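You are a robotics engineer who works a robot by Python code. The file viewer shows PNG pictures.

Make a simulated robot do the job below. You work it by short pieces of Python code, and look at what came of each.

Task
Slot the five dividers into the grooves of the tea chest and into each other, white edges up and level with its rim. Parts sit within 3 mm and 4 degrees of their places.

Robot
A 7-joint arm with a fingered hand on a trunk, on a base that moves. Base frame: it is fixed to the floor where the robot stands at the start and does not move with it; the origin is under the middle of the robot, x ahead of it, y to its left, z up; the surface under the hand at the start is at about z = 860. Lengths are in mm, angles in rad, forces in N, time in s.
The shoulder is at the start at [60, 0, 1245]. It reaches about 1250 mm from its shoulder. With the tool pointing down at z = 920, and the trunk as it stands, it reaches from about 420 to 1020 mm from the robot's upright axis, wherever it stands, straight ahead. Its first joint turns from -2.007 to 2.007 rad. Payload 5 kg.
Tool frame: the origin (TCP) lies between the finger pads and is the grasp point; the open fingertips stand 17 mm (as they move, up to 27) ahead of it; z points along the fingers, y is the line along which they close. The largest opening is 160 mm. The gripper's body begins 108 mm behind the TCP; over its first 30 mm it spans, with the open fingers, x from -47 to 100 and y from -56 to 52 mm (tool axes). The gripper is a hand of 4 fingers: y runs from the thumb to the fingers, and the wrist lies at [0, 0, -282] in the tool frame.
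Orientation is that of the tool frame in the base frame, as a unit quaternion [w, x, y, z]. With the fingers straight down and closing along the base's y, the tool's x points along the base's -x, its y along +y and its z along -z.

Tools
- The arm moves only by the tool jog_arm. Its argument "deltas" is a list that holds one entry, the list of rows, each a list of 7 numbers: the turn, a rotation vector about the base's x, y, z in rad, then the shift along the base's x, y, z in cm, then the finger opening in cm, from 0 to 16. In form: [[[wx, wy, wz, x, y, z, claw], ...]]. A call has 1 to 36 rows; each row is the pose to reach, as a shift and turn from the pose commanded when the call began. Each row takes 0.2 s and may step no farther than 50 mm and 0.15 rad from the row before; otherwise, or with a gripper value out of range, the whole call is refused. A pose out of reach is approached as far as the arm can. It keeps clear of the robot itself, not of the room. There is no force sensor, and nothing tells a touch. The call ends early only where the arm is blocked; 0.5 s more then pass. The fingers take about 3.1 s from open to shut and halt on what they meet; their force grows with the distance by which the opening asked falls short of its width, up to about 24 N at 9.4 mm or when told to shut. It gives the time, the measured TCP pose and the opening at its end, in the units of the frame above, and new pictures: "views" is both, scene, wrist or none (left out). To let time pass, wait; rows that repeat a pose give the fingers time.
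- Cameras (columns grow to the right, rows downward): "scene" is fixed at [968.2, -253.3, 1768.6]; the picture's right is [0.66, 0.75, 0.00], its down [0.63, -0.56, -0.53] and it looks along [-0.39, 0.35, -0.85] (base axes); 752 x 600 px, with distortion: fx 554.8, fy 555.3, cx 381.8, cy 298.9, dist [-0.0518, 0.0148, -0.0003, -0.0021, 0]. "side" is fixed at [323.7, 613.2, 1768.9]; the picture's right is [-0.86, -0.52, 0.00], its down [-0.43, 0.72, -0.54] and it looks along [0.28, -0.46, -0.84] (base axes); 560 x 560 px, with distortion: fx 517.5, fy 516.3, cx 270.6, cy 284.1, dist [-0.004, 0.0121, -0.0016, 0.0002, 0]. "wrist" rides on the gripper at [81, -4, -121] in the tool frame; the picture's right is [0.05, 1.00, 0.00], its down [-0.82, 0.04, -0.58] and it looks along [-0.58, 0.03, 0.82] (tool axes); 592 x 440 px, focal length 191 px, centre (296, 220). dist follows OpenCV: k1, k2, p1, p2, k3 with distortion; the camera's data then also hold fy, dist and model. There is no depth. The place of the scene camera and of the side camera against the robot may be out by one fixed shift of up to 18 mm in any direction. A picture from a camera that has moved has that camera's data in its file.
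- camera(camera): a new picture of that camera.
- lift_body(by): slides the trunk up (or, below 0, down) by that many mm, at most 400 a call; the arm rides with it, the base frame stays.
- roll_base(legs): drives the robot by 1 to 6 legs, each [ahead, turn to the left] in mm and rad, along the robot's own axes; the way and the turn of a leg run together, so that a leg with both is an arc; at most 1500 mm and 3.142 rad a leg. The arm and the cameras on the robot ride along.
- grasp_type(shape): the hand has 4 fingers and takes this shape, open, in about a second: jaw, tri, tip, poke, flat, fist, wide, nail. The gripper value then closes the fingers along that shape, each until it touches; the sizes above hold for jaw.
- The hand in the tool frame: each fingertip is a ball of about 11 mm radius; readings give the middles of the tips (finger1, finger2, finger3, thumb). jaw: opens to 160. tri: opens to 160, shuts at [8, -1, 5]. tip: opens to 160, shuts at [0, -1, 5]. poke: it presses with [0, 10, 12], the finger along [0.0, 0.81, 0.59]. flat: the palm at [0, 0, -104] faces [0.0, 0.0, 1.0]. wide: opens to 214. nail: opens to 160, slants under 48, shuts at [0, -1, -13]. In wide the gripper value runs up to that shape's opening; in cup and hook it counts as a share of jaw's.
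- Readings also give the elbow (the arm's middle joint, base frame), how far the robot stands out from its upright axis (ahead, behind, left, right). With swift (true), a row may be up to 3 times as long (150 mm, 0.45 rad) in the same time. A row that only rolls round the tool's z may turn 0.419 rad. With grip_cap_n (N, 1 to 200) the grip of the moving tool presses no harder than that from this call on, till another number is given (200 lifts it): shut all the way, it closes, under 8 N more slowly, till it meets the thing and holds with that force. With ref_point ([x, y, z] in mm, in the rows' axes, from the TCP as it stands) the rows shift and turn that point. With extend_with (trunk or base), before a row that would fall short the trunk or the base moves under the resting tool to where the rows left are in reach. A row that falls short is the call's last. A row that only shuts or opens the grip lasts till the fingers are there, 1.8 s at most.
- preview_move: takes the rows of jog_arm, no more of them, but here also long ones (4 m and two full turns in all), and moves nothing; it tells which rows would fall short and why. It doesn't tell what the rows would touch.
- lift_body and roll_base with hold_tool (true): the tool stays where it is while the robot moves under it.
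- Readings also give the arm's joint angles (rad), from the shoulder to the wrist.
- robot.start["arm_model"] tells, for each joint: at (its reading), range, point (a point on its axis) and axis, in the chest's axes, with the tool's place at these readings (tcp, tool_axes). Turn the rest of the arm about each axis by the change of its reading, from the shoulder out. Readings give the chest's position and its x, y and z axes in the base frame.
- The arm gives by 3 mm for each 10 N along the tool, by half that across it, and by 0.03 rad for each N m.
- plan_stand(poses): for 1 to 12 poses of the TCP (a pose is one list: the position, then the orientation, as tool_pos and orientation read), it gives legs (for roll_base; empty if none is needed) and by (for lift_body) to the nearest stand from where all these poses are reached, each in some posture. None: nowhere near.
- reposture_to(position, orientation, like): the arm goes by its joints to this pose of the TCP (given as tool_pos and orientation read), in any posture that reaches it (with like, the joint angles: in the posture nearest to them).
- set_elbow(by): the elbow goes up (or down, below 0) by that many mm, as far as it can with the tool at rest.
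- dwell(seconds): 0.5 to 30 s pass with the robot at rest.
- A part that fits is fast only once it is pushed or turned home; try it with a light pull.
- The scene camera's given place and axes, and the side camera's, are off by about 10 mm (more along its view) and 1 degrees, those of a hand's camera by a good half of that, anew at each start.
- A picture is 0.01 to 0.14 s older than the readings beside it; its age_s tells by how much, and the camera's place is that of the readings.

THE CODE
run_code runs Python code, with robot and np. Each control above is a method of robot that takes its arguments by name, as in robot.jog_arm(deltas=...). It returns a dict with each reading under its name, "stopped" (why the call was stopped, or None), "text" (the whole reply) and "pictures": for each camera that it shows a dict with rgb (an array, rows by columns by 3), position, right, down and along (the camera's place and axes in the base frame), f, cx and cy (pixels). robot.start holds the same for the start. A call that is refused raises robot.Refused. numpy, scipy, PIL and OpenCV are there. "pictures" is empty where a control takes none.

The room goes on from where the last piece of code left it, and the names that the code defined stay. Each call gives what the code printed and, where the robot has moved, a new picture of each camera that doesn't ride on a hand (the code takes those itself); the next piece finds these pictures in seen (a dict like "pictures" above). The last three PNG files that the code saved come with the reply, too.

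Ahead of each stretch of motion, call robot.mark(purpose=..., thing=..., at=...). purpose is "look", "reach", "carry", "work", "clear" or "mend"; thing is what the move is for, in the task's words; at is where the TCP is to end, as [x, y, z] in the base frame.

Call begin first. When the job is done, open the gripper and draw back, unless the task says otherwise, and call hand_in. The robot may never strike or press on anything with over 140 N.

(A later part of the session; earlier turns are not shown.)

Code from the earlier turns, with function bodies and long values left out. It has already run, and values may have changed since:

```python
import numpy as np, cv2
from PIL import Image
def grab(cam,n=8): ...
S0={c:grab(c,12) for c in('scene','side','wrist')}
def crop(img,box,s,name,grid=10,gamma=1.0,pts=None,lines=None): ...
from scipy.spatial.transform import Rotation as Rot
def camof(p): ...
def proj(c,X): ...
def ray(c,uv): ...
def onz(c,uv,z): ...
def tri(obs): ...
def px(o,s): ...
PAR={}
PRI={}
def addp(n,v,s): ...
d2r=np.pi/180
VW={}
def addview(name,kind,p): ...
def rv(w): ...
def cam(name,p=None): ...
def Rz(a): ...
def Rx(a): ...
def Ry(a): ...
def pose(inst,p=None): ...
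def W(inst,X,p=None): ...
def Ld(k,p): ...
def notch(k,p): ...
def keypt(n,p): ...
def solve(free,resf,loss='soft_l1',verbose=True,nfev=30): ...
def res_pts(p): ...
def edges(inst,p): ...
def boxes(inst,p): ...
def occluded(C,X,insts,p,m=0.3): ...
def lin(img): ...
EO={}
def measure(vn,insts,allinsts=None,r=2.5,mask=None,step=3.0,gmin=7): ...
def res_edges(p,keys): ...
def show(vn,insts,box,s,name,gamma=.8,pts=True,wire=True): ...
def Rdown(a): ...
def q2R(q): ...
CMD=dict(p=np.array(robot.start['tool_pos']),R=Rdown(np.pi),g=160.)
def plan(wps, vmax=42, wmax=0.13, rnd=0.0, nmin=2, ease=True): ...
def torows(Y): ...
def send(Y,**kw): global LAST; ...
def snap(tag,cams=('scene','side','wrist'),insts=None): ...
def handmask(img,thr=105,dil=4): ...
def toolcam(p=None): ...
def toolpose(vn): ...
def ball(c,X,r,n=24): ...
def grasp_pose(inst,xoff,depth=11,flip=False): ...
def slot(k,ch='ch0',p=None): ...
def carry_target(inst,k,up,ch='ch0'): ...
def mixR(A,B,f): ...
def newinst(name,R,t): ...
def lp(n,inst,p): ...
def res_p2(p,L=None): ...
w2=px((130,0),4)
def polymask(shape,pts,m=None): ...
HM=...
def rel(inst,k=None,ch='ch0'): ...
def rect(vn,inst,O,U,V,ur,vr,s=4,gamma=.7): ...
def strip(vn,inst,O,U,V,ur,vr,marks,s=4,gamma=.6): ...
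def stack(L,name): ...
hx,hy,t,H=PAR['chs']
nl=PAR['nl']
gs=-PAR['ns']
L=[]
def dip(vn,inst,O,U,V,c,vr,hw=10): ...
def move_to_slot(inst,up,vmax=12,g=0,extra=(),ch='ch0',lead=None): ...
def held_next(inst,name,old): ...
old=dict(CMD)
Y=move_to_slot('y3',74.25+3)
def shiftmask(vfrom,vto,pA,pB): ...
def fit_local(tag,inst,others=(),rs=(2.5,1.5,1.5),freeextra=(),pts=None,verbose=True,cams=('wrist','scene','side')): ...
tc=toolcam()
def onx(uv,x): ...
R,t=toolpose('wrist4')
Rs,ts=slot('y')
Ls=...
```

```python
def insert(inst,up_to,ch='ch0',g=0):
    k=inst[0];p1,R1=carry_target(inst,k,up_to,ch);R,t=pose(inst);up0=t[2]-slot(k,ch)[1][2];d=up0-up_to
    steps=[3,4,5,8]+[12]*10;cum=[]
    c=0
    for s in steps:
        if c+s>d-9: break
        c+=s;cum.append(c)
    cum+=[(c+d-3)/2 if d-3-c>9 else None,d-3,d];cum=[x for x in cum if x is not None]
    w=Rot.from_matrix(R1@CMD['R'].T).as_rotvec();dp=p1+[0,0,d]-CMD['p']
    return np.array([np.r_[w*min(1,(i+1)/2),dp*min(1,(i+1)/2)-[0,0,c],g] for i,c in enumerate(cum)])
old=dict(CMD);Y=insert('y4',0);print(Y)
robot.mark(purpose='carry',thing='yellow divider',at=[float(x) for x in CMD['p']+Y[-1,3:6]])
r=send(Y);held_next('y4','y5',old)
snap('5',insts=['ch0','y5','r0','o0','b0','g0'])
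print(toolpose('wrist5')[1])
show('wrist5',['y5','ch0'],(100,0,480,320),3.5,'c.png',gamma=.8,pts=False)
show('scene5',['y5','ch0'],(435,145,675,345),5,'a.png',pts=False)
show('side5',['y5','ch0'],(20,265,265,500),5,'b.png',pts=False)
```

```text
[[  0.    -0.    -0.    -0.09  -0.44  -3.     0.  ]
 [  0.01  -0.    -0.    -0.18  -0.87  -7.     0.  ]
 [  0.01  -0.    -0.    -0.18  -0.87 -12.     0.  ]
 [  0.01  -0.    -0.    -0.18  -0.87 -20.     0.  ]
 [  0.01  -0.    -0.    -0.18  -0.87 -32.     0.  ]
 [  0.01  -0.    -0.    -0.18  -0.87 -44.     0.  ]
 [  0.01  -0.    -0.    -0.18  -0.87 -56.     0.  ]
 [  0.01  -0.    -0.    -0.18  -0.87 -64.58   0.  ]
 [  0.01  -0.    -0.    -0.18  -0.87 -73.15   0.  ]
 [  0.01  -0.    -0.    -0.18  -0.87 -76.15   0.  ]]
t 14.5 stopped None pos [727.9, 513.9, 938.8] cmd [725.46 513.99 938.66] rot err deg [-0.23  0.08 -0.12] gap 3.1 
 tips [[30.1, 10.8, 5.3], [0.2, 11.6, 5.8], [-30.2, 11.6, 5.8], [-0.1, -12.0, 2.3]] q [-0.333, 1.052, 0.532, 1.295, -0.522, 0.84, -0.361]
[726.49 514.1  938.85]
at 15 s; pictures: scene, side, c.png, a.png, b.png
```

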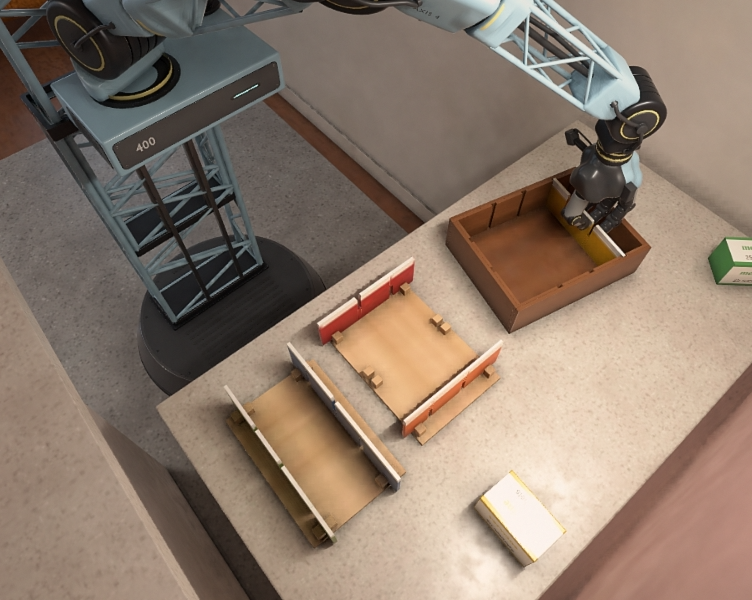

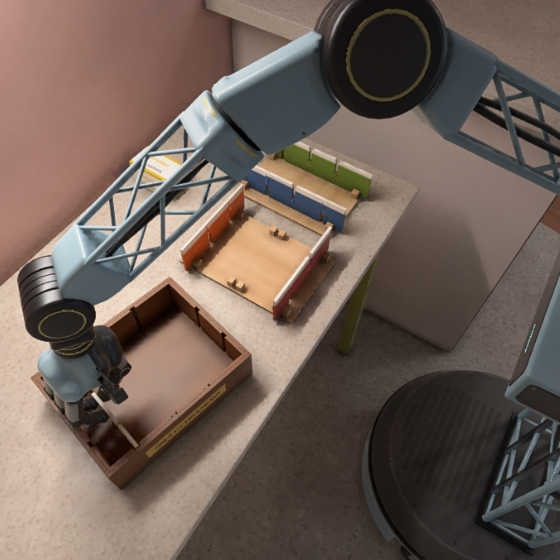

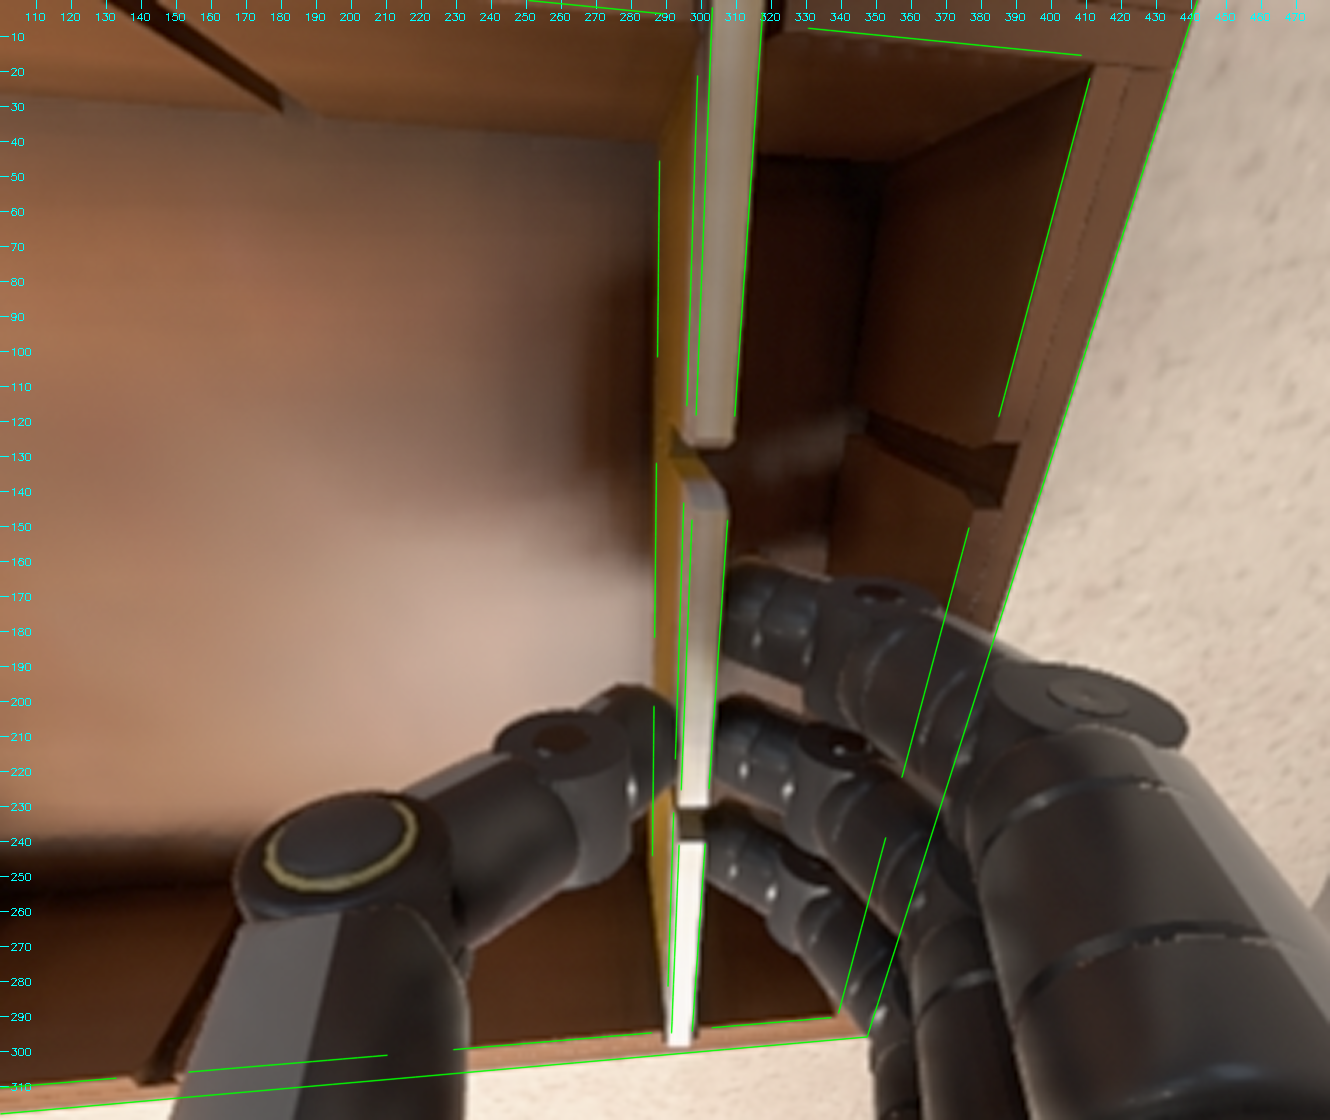

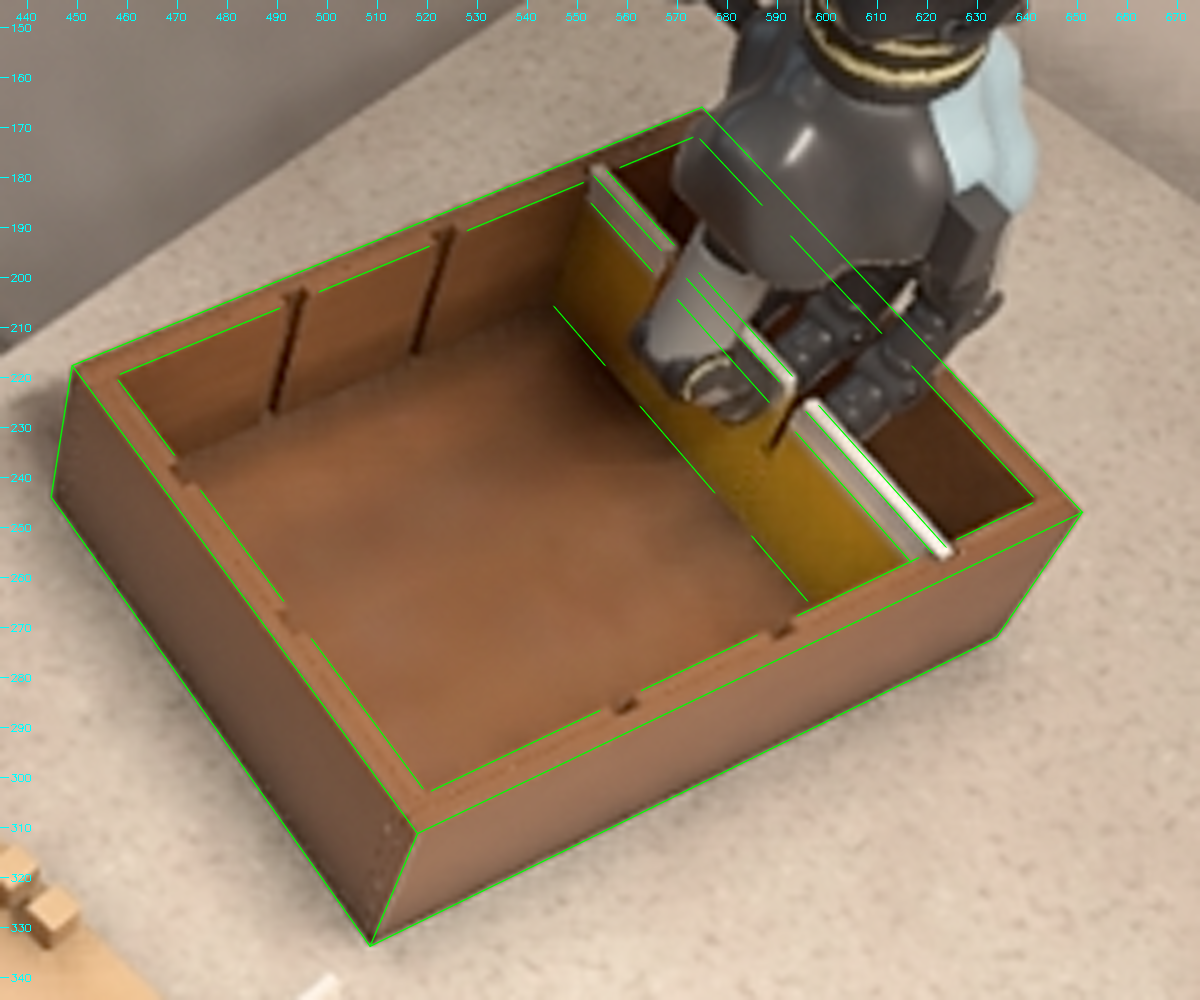

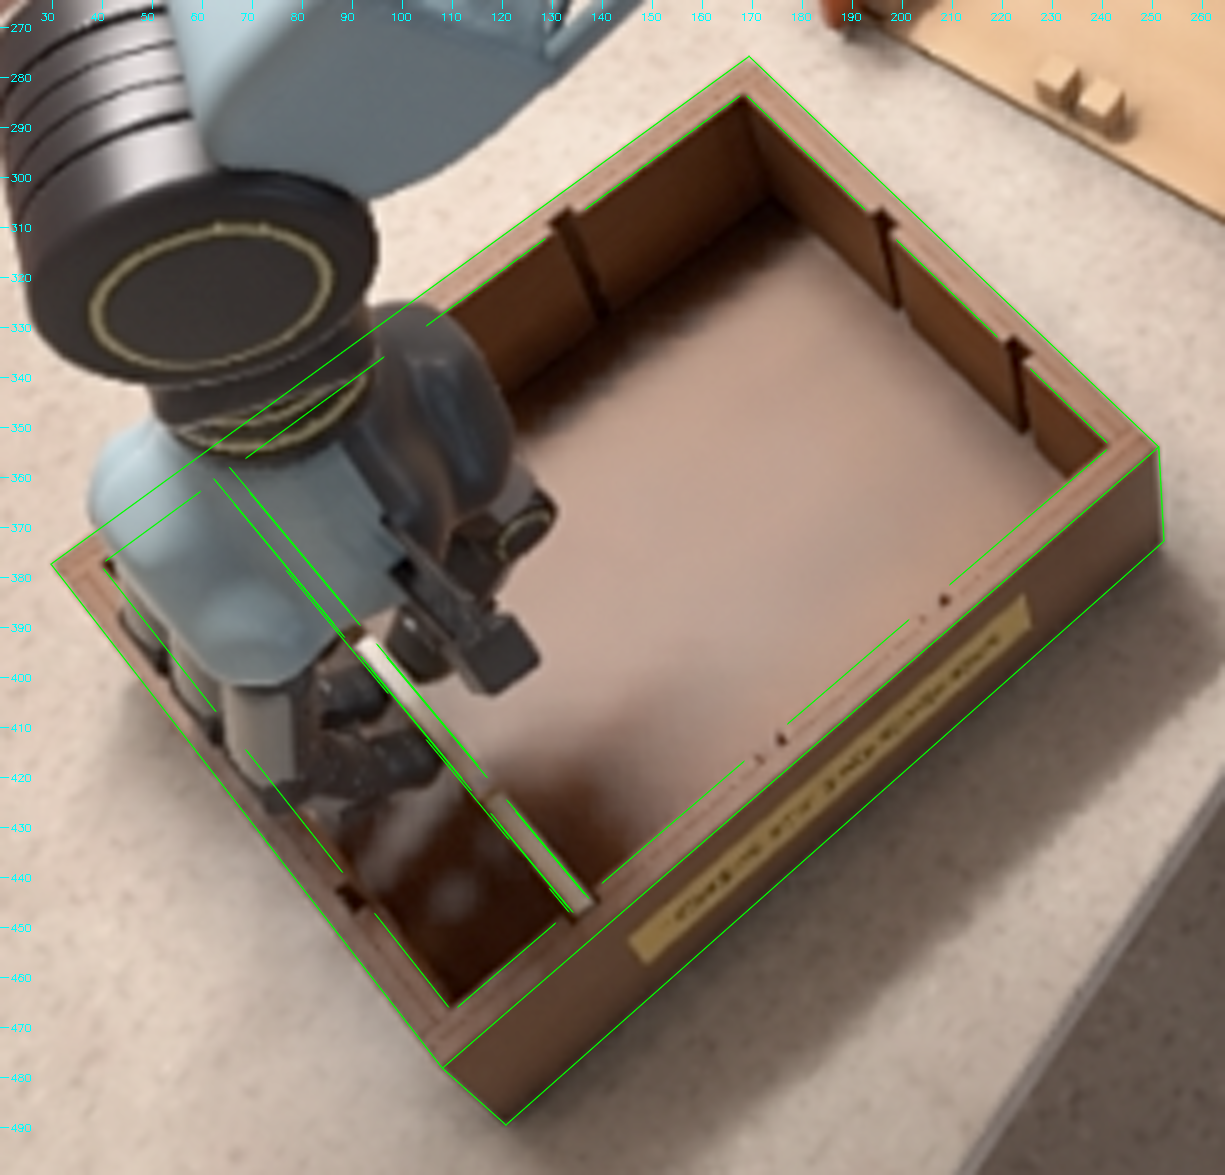

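```python
VW['wrist5']['mask']=HM
for k in('scene','side'): VW[k+'5']['mask']=cv2.dilate(shiftmask(k+'3',k+'5',np.array([722,517,1061.]),CMD['p']+[0,0,30]).astype(np.uint8),np.ones((5,5),np.uint8))>0
fit_local('5','y5',['ch0']);rel('y5')
FREE=[n for n in PAR if n not in('tab','gw')]
for n in PAR:
    if n.startswith('v_'): PRI[n]=(np.zeros(6),np.array([.6,.6,.6,.002,.002,.002]))
keys=list(EO)
solve(FREE,lambda p:np.r_[res_edges(p,keys),res_pts(p)*.6,res_p2(p)],nfev=6)
print({n:(PAR[n]*[1,1,1,57,57,57]).round(2) for n in PAR if n.startswith('v_')});rel('y5')
# counter edge
cs,cd=cam('scene0'),cam('side0')
n=np.cross(ray(cd,(205,8)),ray(cd,(550,141)))
for uv in((10,275),(100,420),(205,590)):
    d=ray(cs,uv);print('counter edge',cs['C']+d*((cd['C']-cs['C'])@n)/(d@n))
crop(S0['scene']['rgb'],(0,230,300,600),2.5,'a.png',grid=20);crop(S0['side']['rgb'],(180,0,560,200),2.5,'b.png',grid=20)
```

```text
n 385 median|r| 0.29
y5 [716.66 518.     1.29 165.5    0.09  -0.13] +- [19.34  5.    0.27  0.07  0.09  0.22]
wrist view shift [-0.41 -0.27 -0.4   0.04 -0.12 -0.  ]
y5 top centre in slot axes [4.84 0.32 1.36] rot xyz deg [ 0.09 -0.13  0.21]
  end -1 top [ 4.84 -0.06  1.12] bottom [  5.01   0.05 -73.13]
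  end 1 top [4.84 0.71 1.6 ] bottom [  5.     0.83 -72.65]
n 3915 median|r| 0.28
cam_scene [15.27 -6.98 18.73  0.53 -0.24 -0.19] +- [1.3  1.75 2.04 0.07 0.07 0.06]
cam_side [-11.92  15.36  -8.88  -0.15  -0.39   0.1 ] +- [1.3  1.78 1.96 0.06 0.07 0.06]
cam_wrist [ 0.21  2.44 -1.75 -0.51 -0.17 -0.54] +- [0.5  1.48 1.94 0.06 0.06 0.07]
zt [860.91] +- [2.48]
chs [114.73 149.92  11.85  82.24] +- [0.13 0.17 0.04 0.31]
ch0 [698.68 430.93 -14.7 ] +- [0.53 0.57 0.07]
dv [213.77 283.21   6.32  74.18  12.36] +- [0.29 0.49 0.05 0.16 0.1 ]
ns [-22.   51.7] +- [0.05 0.05]
nl [-54.8  15.1  89.9] +- [0.05 0.05 0.05]
zr [81.86] +- [0.44]
r0 [567.85  94.49   0.33  88.21   0.57   0.01] +- [0.48 0.5  0.22 0.09 0.09 0.08]
y0 [677.06  91.11   0.11  88.18  -0.34   0.14] +- [0.49 0.53 0.21 0.08 0.15 0.1 ]
o0 [786.62  87.78  -0.54  88.12  -0.35  -0.04] +- [0.54 0.55 0.21 0.09 0.11 0.08]
b0 [699.83 -76.59   0.04  -2.74   0.06  -0.06] +- [0.63 0.56 0.18 0.08 0.12 0.07]
g0 [ 694.16 -197.08    0.06   -2.78    0.87    0.07] +- [0.73 0.6  0.22 0.08 0.21 0.08]
y3 [717.95 520.45  94.19 165.81   1.52   0.39] +- [0.61 0.62 0.43 0.08 0.09 0.15]
y4 [721.67 518.72  76.68 165.39   0.34  -0.09] +- [0.62 0.62 0.44 0.08 0.09 0.17]
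y5 [715.17 519.27   1.75 165.48   0.03  -0.07] +- [19.2   4.99  0.47  0.1   0.09  0.23]
{'v_wrist0': array([ 0.  ,  0.32, -0.19, -0.06, -0.02,  0.01]), 'v_wrist1': array([ 0.31, -0.29,  0.2 , -0.03, -0.01,  0.1 ]), 'v_wrist2': array([-0.27, -0.31,  0.65, -0.04,  0.07,  0.1 ]), 'v_wrist3': array([ 0.23,  0.59, -0.21,  0.03,  0.01, -0.2 ]), 'v_wrist4': array([-0.52, -0.26, -0.37,  0.05,  0.02, -0.06]), 'v_wrist5': array([ 0.22,  0.02, -0.13,  0.  , -0.09,  0.01])}
y5 top centre in slot axes [6.46 0.26 1.37] rot xyz deg [ 0.03 -0.07  0.18]
  end -1 top [ 6.46 -0.08  1.23] bottom [  6.55  -0.04 -72.94]
  end 1 top [6.46 0.6  1.51] bottom [  6.55   0.64 -72.67]
counter edge [ 238.85 -343.47 1059.22]
counter edge [ 548.75 -344.82 1067.98]
counter edge [ 807.86 -349.75 1072.56]
at 15 s; pictures: a.png, b.png
```

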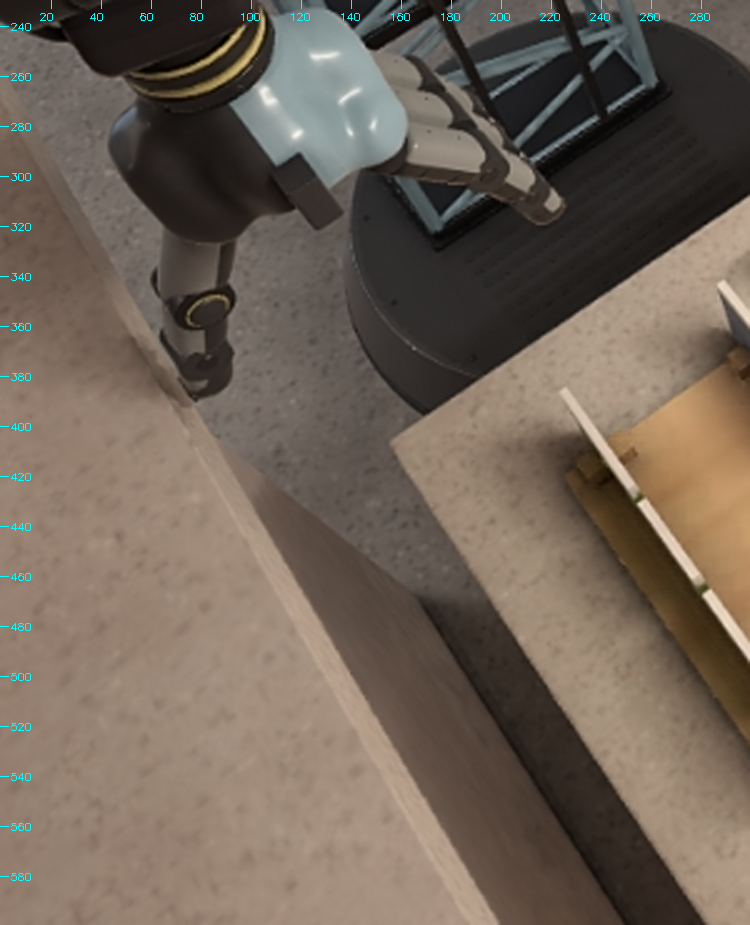

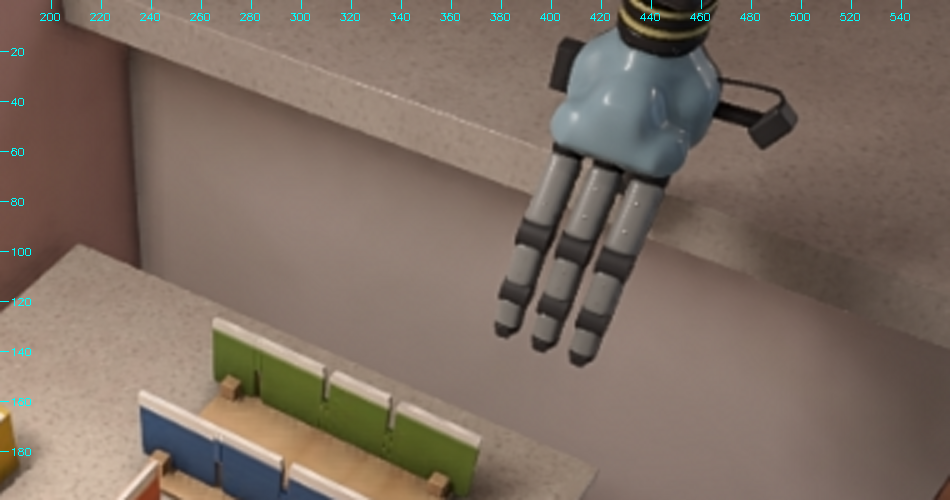

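```python
PHI=-6.2*d2r
def release_and_go(k,name,nxt_name,inst,xoff,flip,press=1.5,gopen=14,zt=1025,go=True):
    if press:
        robot.mark(purpose='work',thing=name,at=[float(x) for x in CMD['p']-[0,0,press]])
        Y=np.array([[0,0,0,0,0,-press,0],[0,0,0,0,0,-press,gopen]]) 
    else: Y=np.array([[0,0,0,0,0,0,gopen]])
    if press: send(Y[:1]);Y=np.array([[0,0,0,0,0,0,gopen]])
    robot.mark(purpose='clear',thing=name,at=[float(x) for x in CMD['p']+[0,0,45]])
    send(Y)
def to_pregrasp(name,inst,xoff,flip,zt=1030,g=28,up=38,show_only=False):
    pg,Rg=grasp_pose(inst,xoff,flip=flip);pre=pg+[0,0,up+11];p0=CMD['p'].copy();R0=CMD['R'].copy()
    Y=plan([(p0+[0,0,62],R0,CMD['g']+4),(np.r_[p0[:2]*.85+pre[:2]*.15,zt],mixR(R0,Rg,.15),g),(np.r_[p0[:2]*.1+pre[:2]*.9,zt-10],mixR(R0,Rg,.92),g),(pre,Rg,g)],vmax=44,wmax=.14,rnd=.9)
    print(len(Y),robot.preview_move(deltas=[torows(Y)])['text'])
    if show_only: print(Y.round(2));return
    robot.mark(purpose='reach',thing=name,at=[float(x) for x in pg]);return send(Y)
pg,Rg=grasp_pose('g0',0);print(Rot.from_matrix(Rg@CMD['R'].T).as_rotvec())
release_and_go('y','yellow divider',None,None,0,False)
to_pregrasp('green divider','g0',0,False,show_only=True)
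```

```text
[-0.    0.01 -2.93]
t 15.0 stopped None pos [726.6, 515.1, 937.9] cmd [725.46 513.99 937.16] rot err deg [-0.34  0.09 -0.12] gap 3.1 
 tips [[30.1, 10.8, 5.3], [0.2, 11.6, 5.8], [-30.2, 11.6, 5.8], [-0.1, -12.0, 2.3]] q [-0.335, 1.056, 0.532, 1.293, -0.522, 0.84, -0.361]
t 16.4 stopped None pos [726.6, 515.1, 937.8] cmd [725.46 513.99 937.16] rot err deg [-0.23  0.08 -0.12] gap 13.5 
 tips [[29.3, 16.9, 6.8], [0.3, 16.1, 5.8], [-29.8, 17.2, 6.2], [0.1, -19.0, 4.7]] q [-0.335, 1.056, 0.531, 1.293, -0.522, 0.84, -0.36]
25 every row is in reach
fingertips at the last pose, as now bent (base frame): [[724.0, -215.0, 982.0], [694.0, -213.0, 982.0], [664.0, -212.0, 982.0], [696.0, -177.0, 980.0]]
[[   0.      0.      0.      0.      0.     12.89   14.83]
 [  -0.      0.     -0.01   -0.11   -2.48   40.45   16.8 ]
 [  -0.      0.     -0.08   -0.88  -19.99   65.78   19.75]
 [  -0.      0.     -0.21   -2.27  -51.58   76.93   22.84]
 [  -0.      0.     -0.35   -3.73  -84.7    86.25   25.87]
 [  -0.      0.     -0.49   -5.17 -117.48   91.55   27.67]
 [  -0.      0.     -0.62   -6.6  -149.85   92.03   28.  ]
 [  -0.      0.     -0.76   -8.02 -182.13   91.42   28.  ]
 [  -0.      0.     -0.9    -9.44 -214.42   90.81   28.  ]
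 [  -0.      0.     -1.03  -10.86 -246.7    90.21   28.  ]
 [  -0.      0.01   -1.17  -12.29 -278.98   89.6    28.  ]
 [  -0.      0.01   -1.31  -13.71 -311.26   89.     28.  ]
 [  -0.      0.01   -1.44  -15.13 -343.54   88.39   28.  ]
 [  -0.      0.01   -1.58  -16.55 -375.82   87.78   28.  ]
 [  -0.      0.01   -1.72  -17.97 -408.1    87.18   28.  ]
 [  -0.      0.01   -1.85  -19.39 -440.38   86.57   28.  ]
 [  -0.      0.01   -1.99  -20.81 -472.66   85.97   28.  ]
 [  -0.      0.01   -2.13  -22.24 -504.94   85.36   28.  ]
 [  -0.      0.01   -2.26  -23.66 -537.22   84.76   28.  ]
 [  -0.      0.01   -2.4   -25.08 -569.5    84.15   28.  ]
 [  -0.      0.01   -2.54  -26.5  -601.78   83.54   28.  ]
 [  -0.      0.01   -2.67  -27.97 -635.16   79.84   28.  ]
 [  -0.      0.01   -2.8   -29.58 -671.73   67.16   28.  ]
 [  -0.      0.01   -2.89  -30.77 -698.76   54.23   28.  ]
 [  -0.      0.01   -2.93  -31.28 -710.36   48.65   28.  ]]
at 16 s; pictures: scene, side
```

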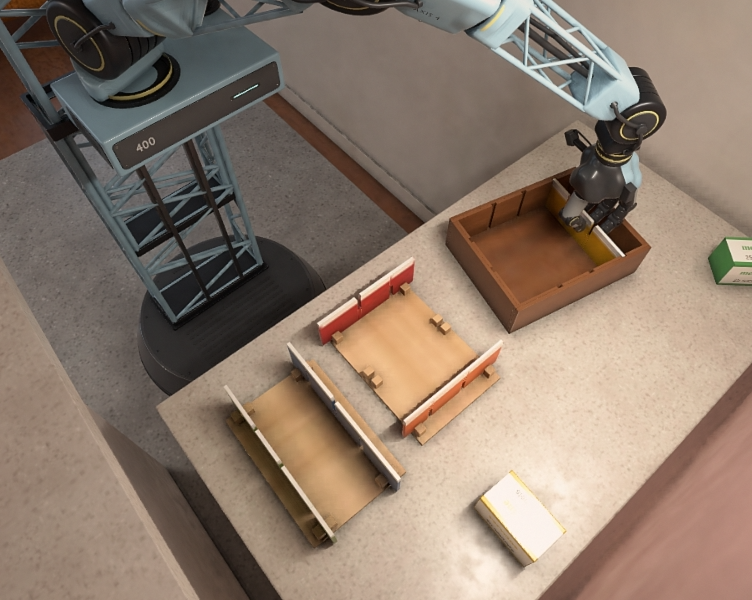

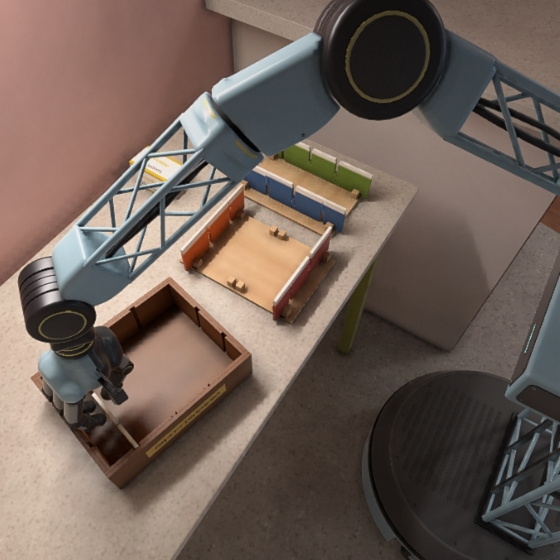

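```python
r=to_pregrasp('green divider','g0',0,False)
newinst('y6',*slot('y'))
snap('6',insts=['ch0','y6','r0','o0','b0','g0'])
def wristmask(img):
    m=handmask(img);m[335:]=1;return m
VW['wrist6']['mask']=wristmask(VW['wrist6']['img'])
for r_ in(2.5,1.5):
    measure('wrist6',['g0','b0'],r=r_);ks=[('wrist6','g0'),('wrist6','b0')]
    solve(['v_wrist6'],lambda p:res_edges(p,ks),verbose=False)
print(PAR['v_wrist6']*[1,1,1,57,57,57],toolpose('wrist6')[1])
for r_ in(2,1.5):
    ks=[]
    for k in('scene','side'): measure(k+'6',['y6','ch0'],r=r_);ks+=[(k+'6','y6')]
    solve(['y6'],lambda p:res_edges(p,ks),verbose=False)
rel('y6')
show('wrist6',['g0','b0'],(100,0,480,340),3.5,'c.png',gamma=.9)
show('scene6',['y6','ch0'],(525,145,675,285),8,'a.png',pts=False,wire=False)
show('side6',['y6','ch0'],(20,335,190,495),7,'b.png',pts=False,wire=False)
```

```text
25 every row is in reach
fingertips at the last pose, as now bent (base frame): [[724.0, -215.0, 982.0], [694.0, -213.0, 982.0], [664.0, -212.0, 982.0], [696.0, -177.0, 980.0]]
t 21.9 stopped None pos [693.8, -195.9, 985.5] cmd [ 694.18 -196.38  985.81] rot err deg [ 0.23 -0.14  0.26] gap 27.9 
 tips [[29.8, 24.4, 6.5], [-0.4, 24.0, 6.3], [-30.3, 23.7, 7.1], [0.3, -27.6, 3.8]] q [0.068, 0.689, -0.25, 1.822, 0.096, 0.627, 1.274]
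[-0.62 -0.43  0.67 -0.03  0.12  0.11] [ 692.7  -198.38  985.91]
y6 top centre in slot axes [ 0.59  0.32 -0.39] rot xyz deg [-0.28  0.23 -0.04]
  end -1 top [0.59 0.4  0.03] bottom [  0.3    0.04 -74.14]
  end 1 top [ 0.59  0.24 -0.81] bottom [  0.3   -0.12 -74.99]
at 22 s; pictures: scene, side, c.png, a.png, b.png
```

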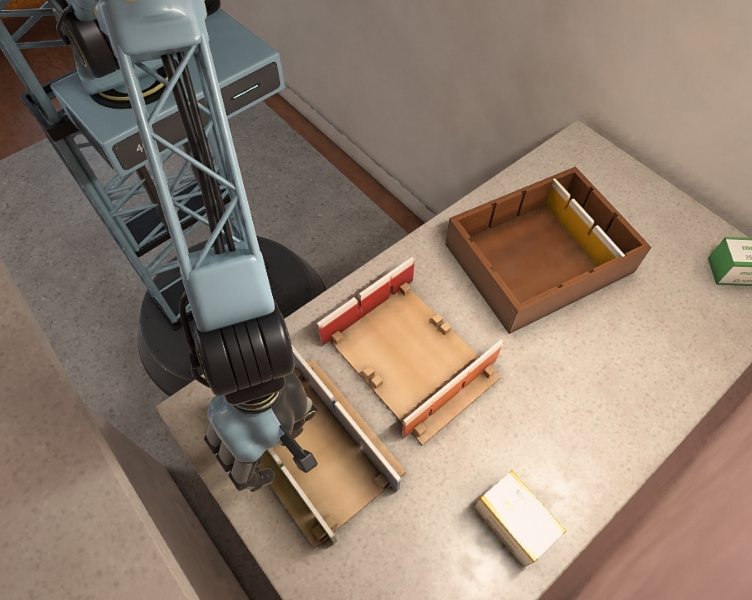

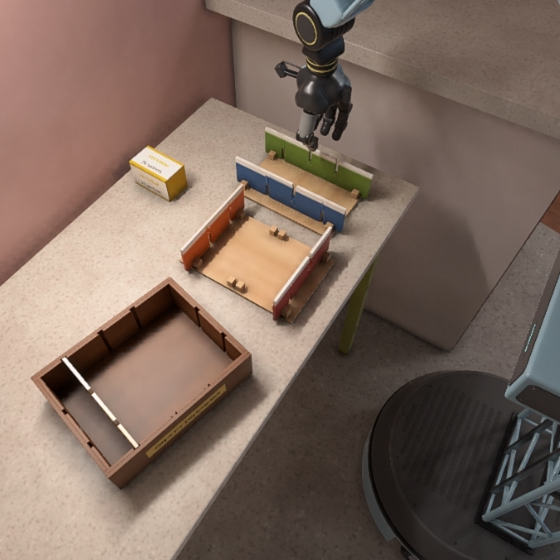

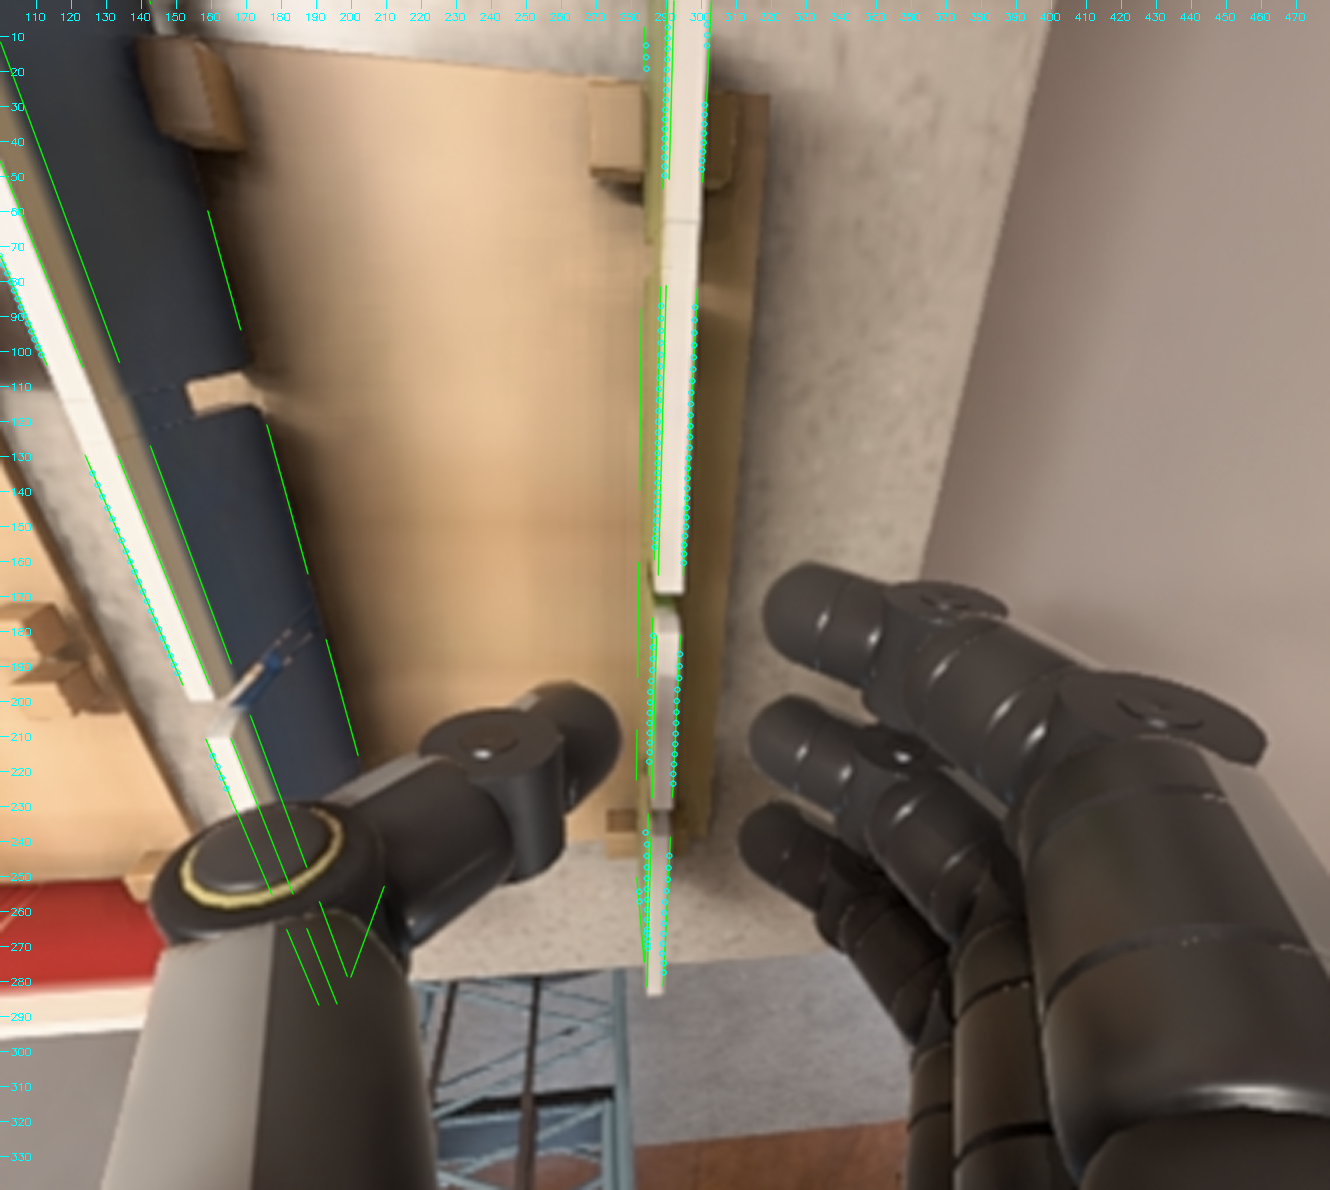

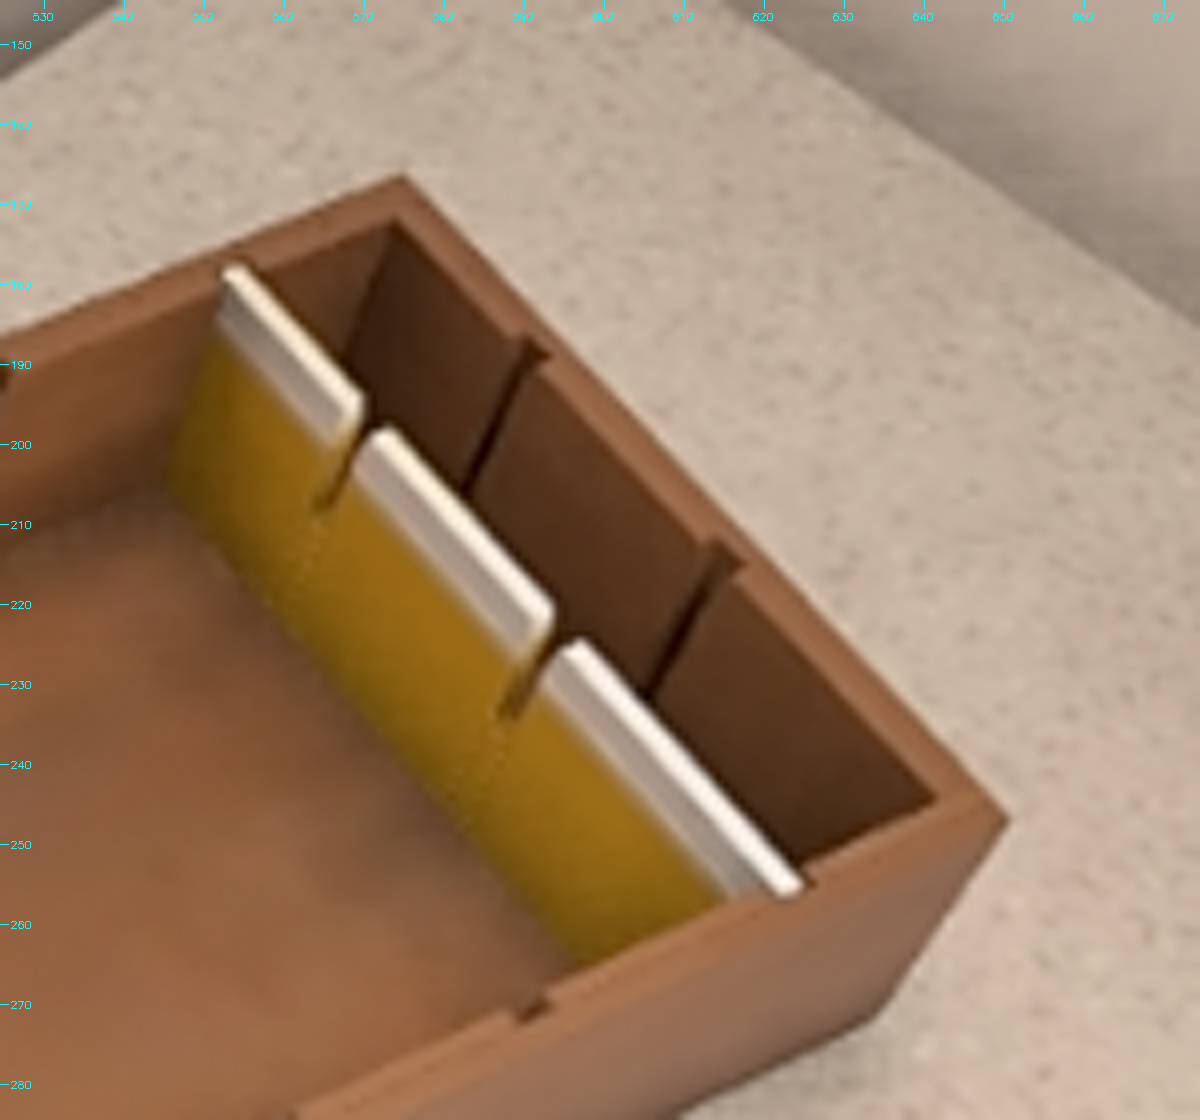

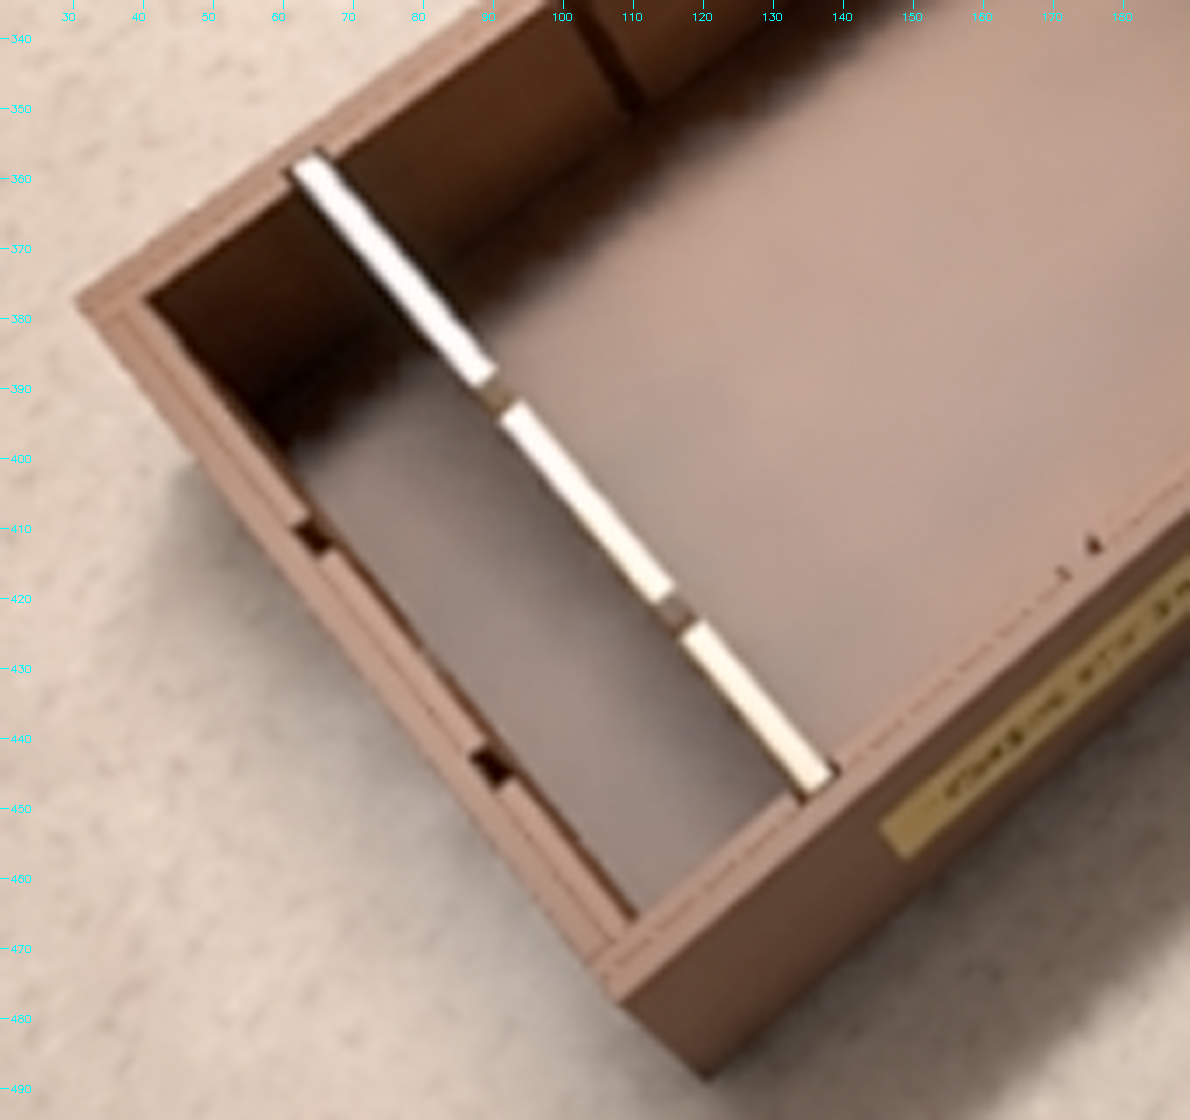

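```python
def toolfit(vn):
    c=cam(vn);tc=toolcam();R=c['R'].T@tc['R'];return R,c['C']-R@tc['C']
def do_grasp(name,inst,xoff,flip,vn,depth=11,g=20,w=.7):
    pg,Rg=grasp_pose(inst,xoff,depth,flip);Ra,pa=toolfit(vn);e=pa-CMD['p'];er=Rot.from_matrix(Ra@CMD['R'].T).as_rotvec();print('arm error',e,er/d2r)
    pg=pg-w*e;Rg=rv(-w*er)@Rg
    robot.mark(purpose='reach',thing=name,at=[float(x) for x in pg])
    Y=plan([(pg+[0,0,28],Rg,g+2),(pg,Rg,g)],vmax=22,rnd=.5);y=Y[-1].copy();y[6]=0
    return send(np.vstack([Y,y]))
r=do_grasp('green divider','g0',0,False,'wrist6')
snap('7',cams=('wrist',),insts=['g0','b0'])
show('wrist7',['g0','b0'],(100,0,480,340),3.5,'c.png',gamma=.9)
```

```text
arm error [-1.46 -1.17 -0.83] [0.48 0.06 0.54]
t 24.4 stopped None pos [696.3, -195.6, 938.2] cmd [ 695.2  -195.56  937.39] rot err deg [-0.23  0.12  0.17] gap 0.9 
 tips [[29.7, 9.9, 6.2], [-0.8, 9.6, 6.2], [-29.5, 9.9, 6.6], [-0.1, -13.7, 3.7]] q [0.061, 0.764, -0.25, 1.819, 0.11, 0.553, 1.29]
at 24 s; pictures: scene, side, c.png
```

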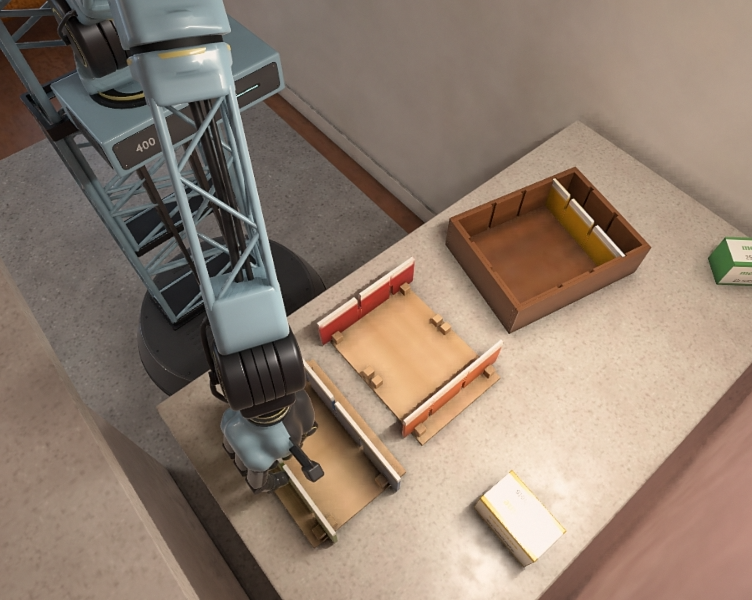

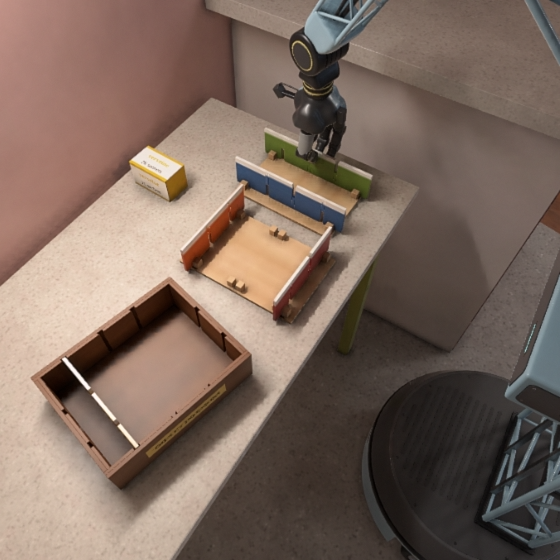

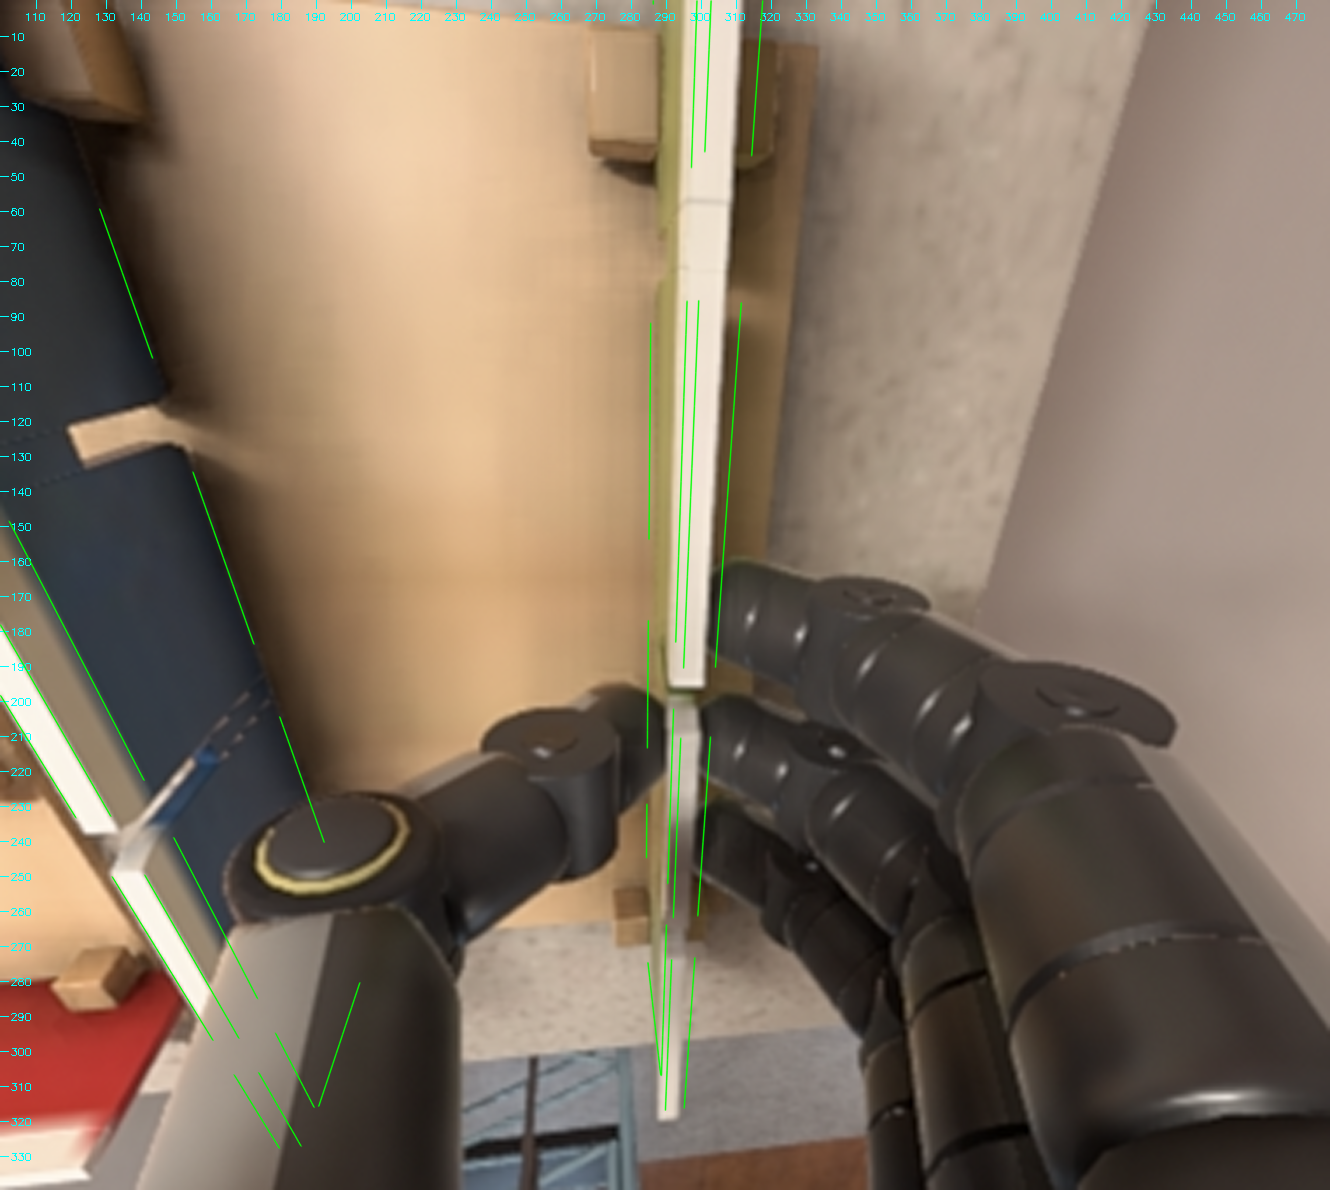

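```python
HM2=HM.copy()
def fit_inhand(name,src,vn,rs=(5,3,1.5)):
    R,t=pose(src);newinst(name,R,t);PRI[name]=(PRI[name][0],np.array([2,2,.5,.01,.06,.003]))
    VW[vn]['mask']=HM;VW[vn]['insts']=[name]
    for r_ in rs:
        measure(vn,[name],r=r_);solve([name],lambda p:res_edges(p,[(vn,name)]),verbose=False)
    print(name,(PAR[name]-PAR[src])*[1,1,1,57,57,57])
def carry(name,inst,up=74.2+20,lift=108):
    k=inst[0];ph,Rh=carry_target(inst,k,up);p0=CMD['p'].copy();R0=CMD['R'].copy()
    robot.mark(purpose='carry',thing=name,at=[float(x) for x in ph-[0,0,up]])
    Y=plan([(p0+[0,0,lift],R0,0),(np.r_[(p0[:2]*.12+ph[:2]*.88),ph[2]+16],mixR(R0,Rh,.92),0),(ph,Rh,0)],vmax=36,wmax=.115,rnd=1.0)
    pv=robot.preview_move(deltas=[torows(Y)])['text'];print(len(Y),pv)
    assert 'every row is in reach' in pv
    return send(Y)
newinst('g7',*pose('g0'));PAR['g7'][4]-=2*d2r;PAR['g7'][1]+=1.5
fit_inhand('g8','g7','wrist7',rs=(3,2,1.5));print(PAR['g8']*[1,1,1,57,57,57])
show('wrist7',['g8'],(240,0,360,340),3.5,'c.png',gamma=.9)
```

```text
g8 [ 0.51  0.58 -0.77  0.1  -0.67  0.02]
[ 694.66 -195.     -0.71   -2.67   -1.8     0.09]
at 24 s; pictures: c.png
```

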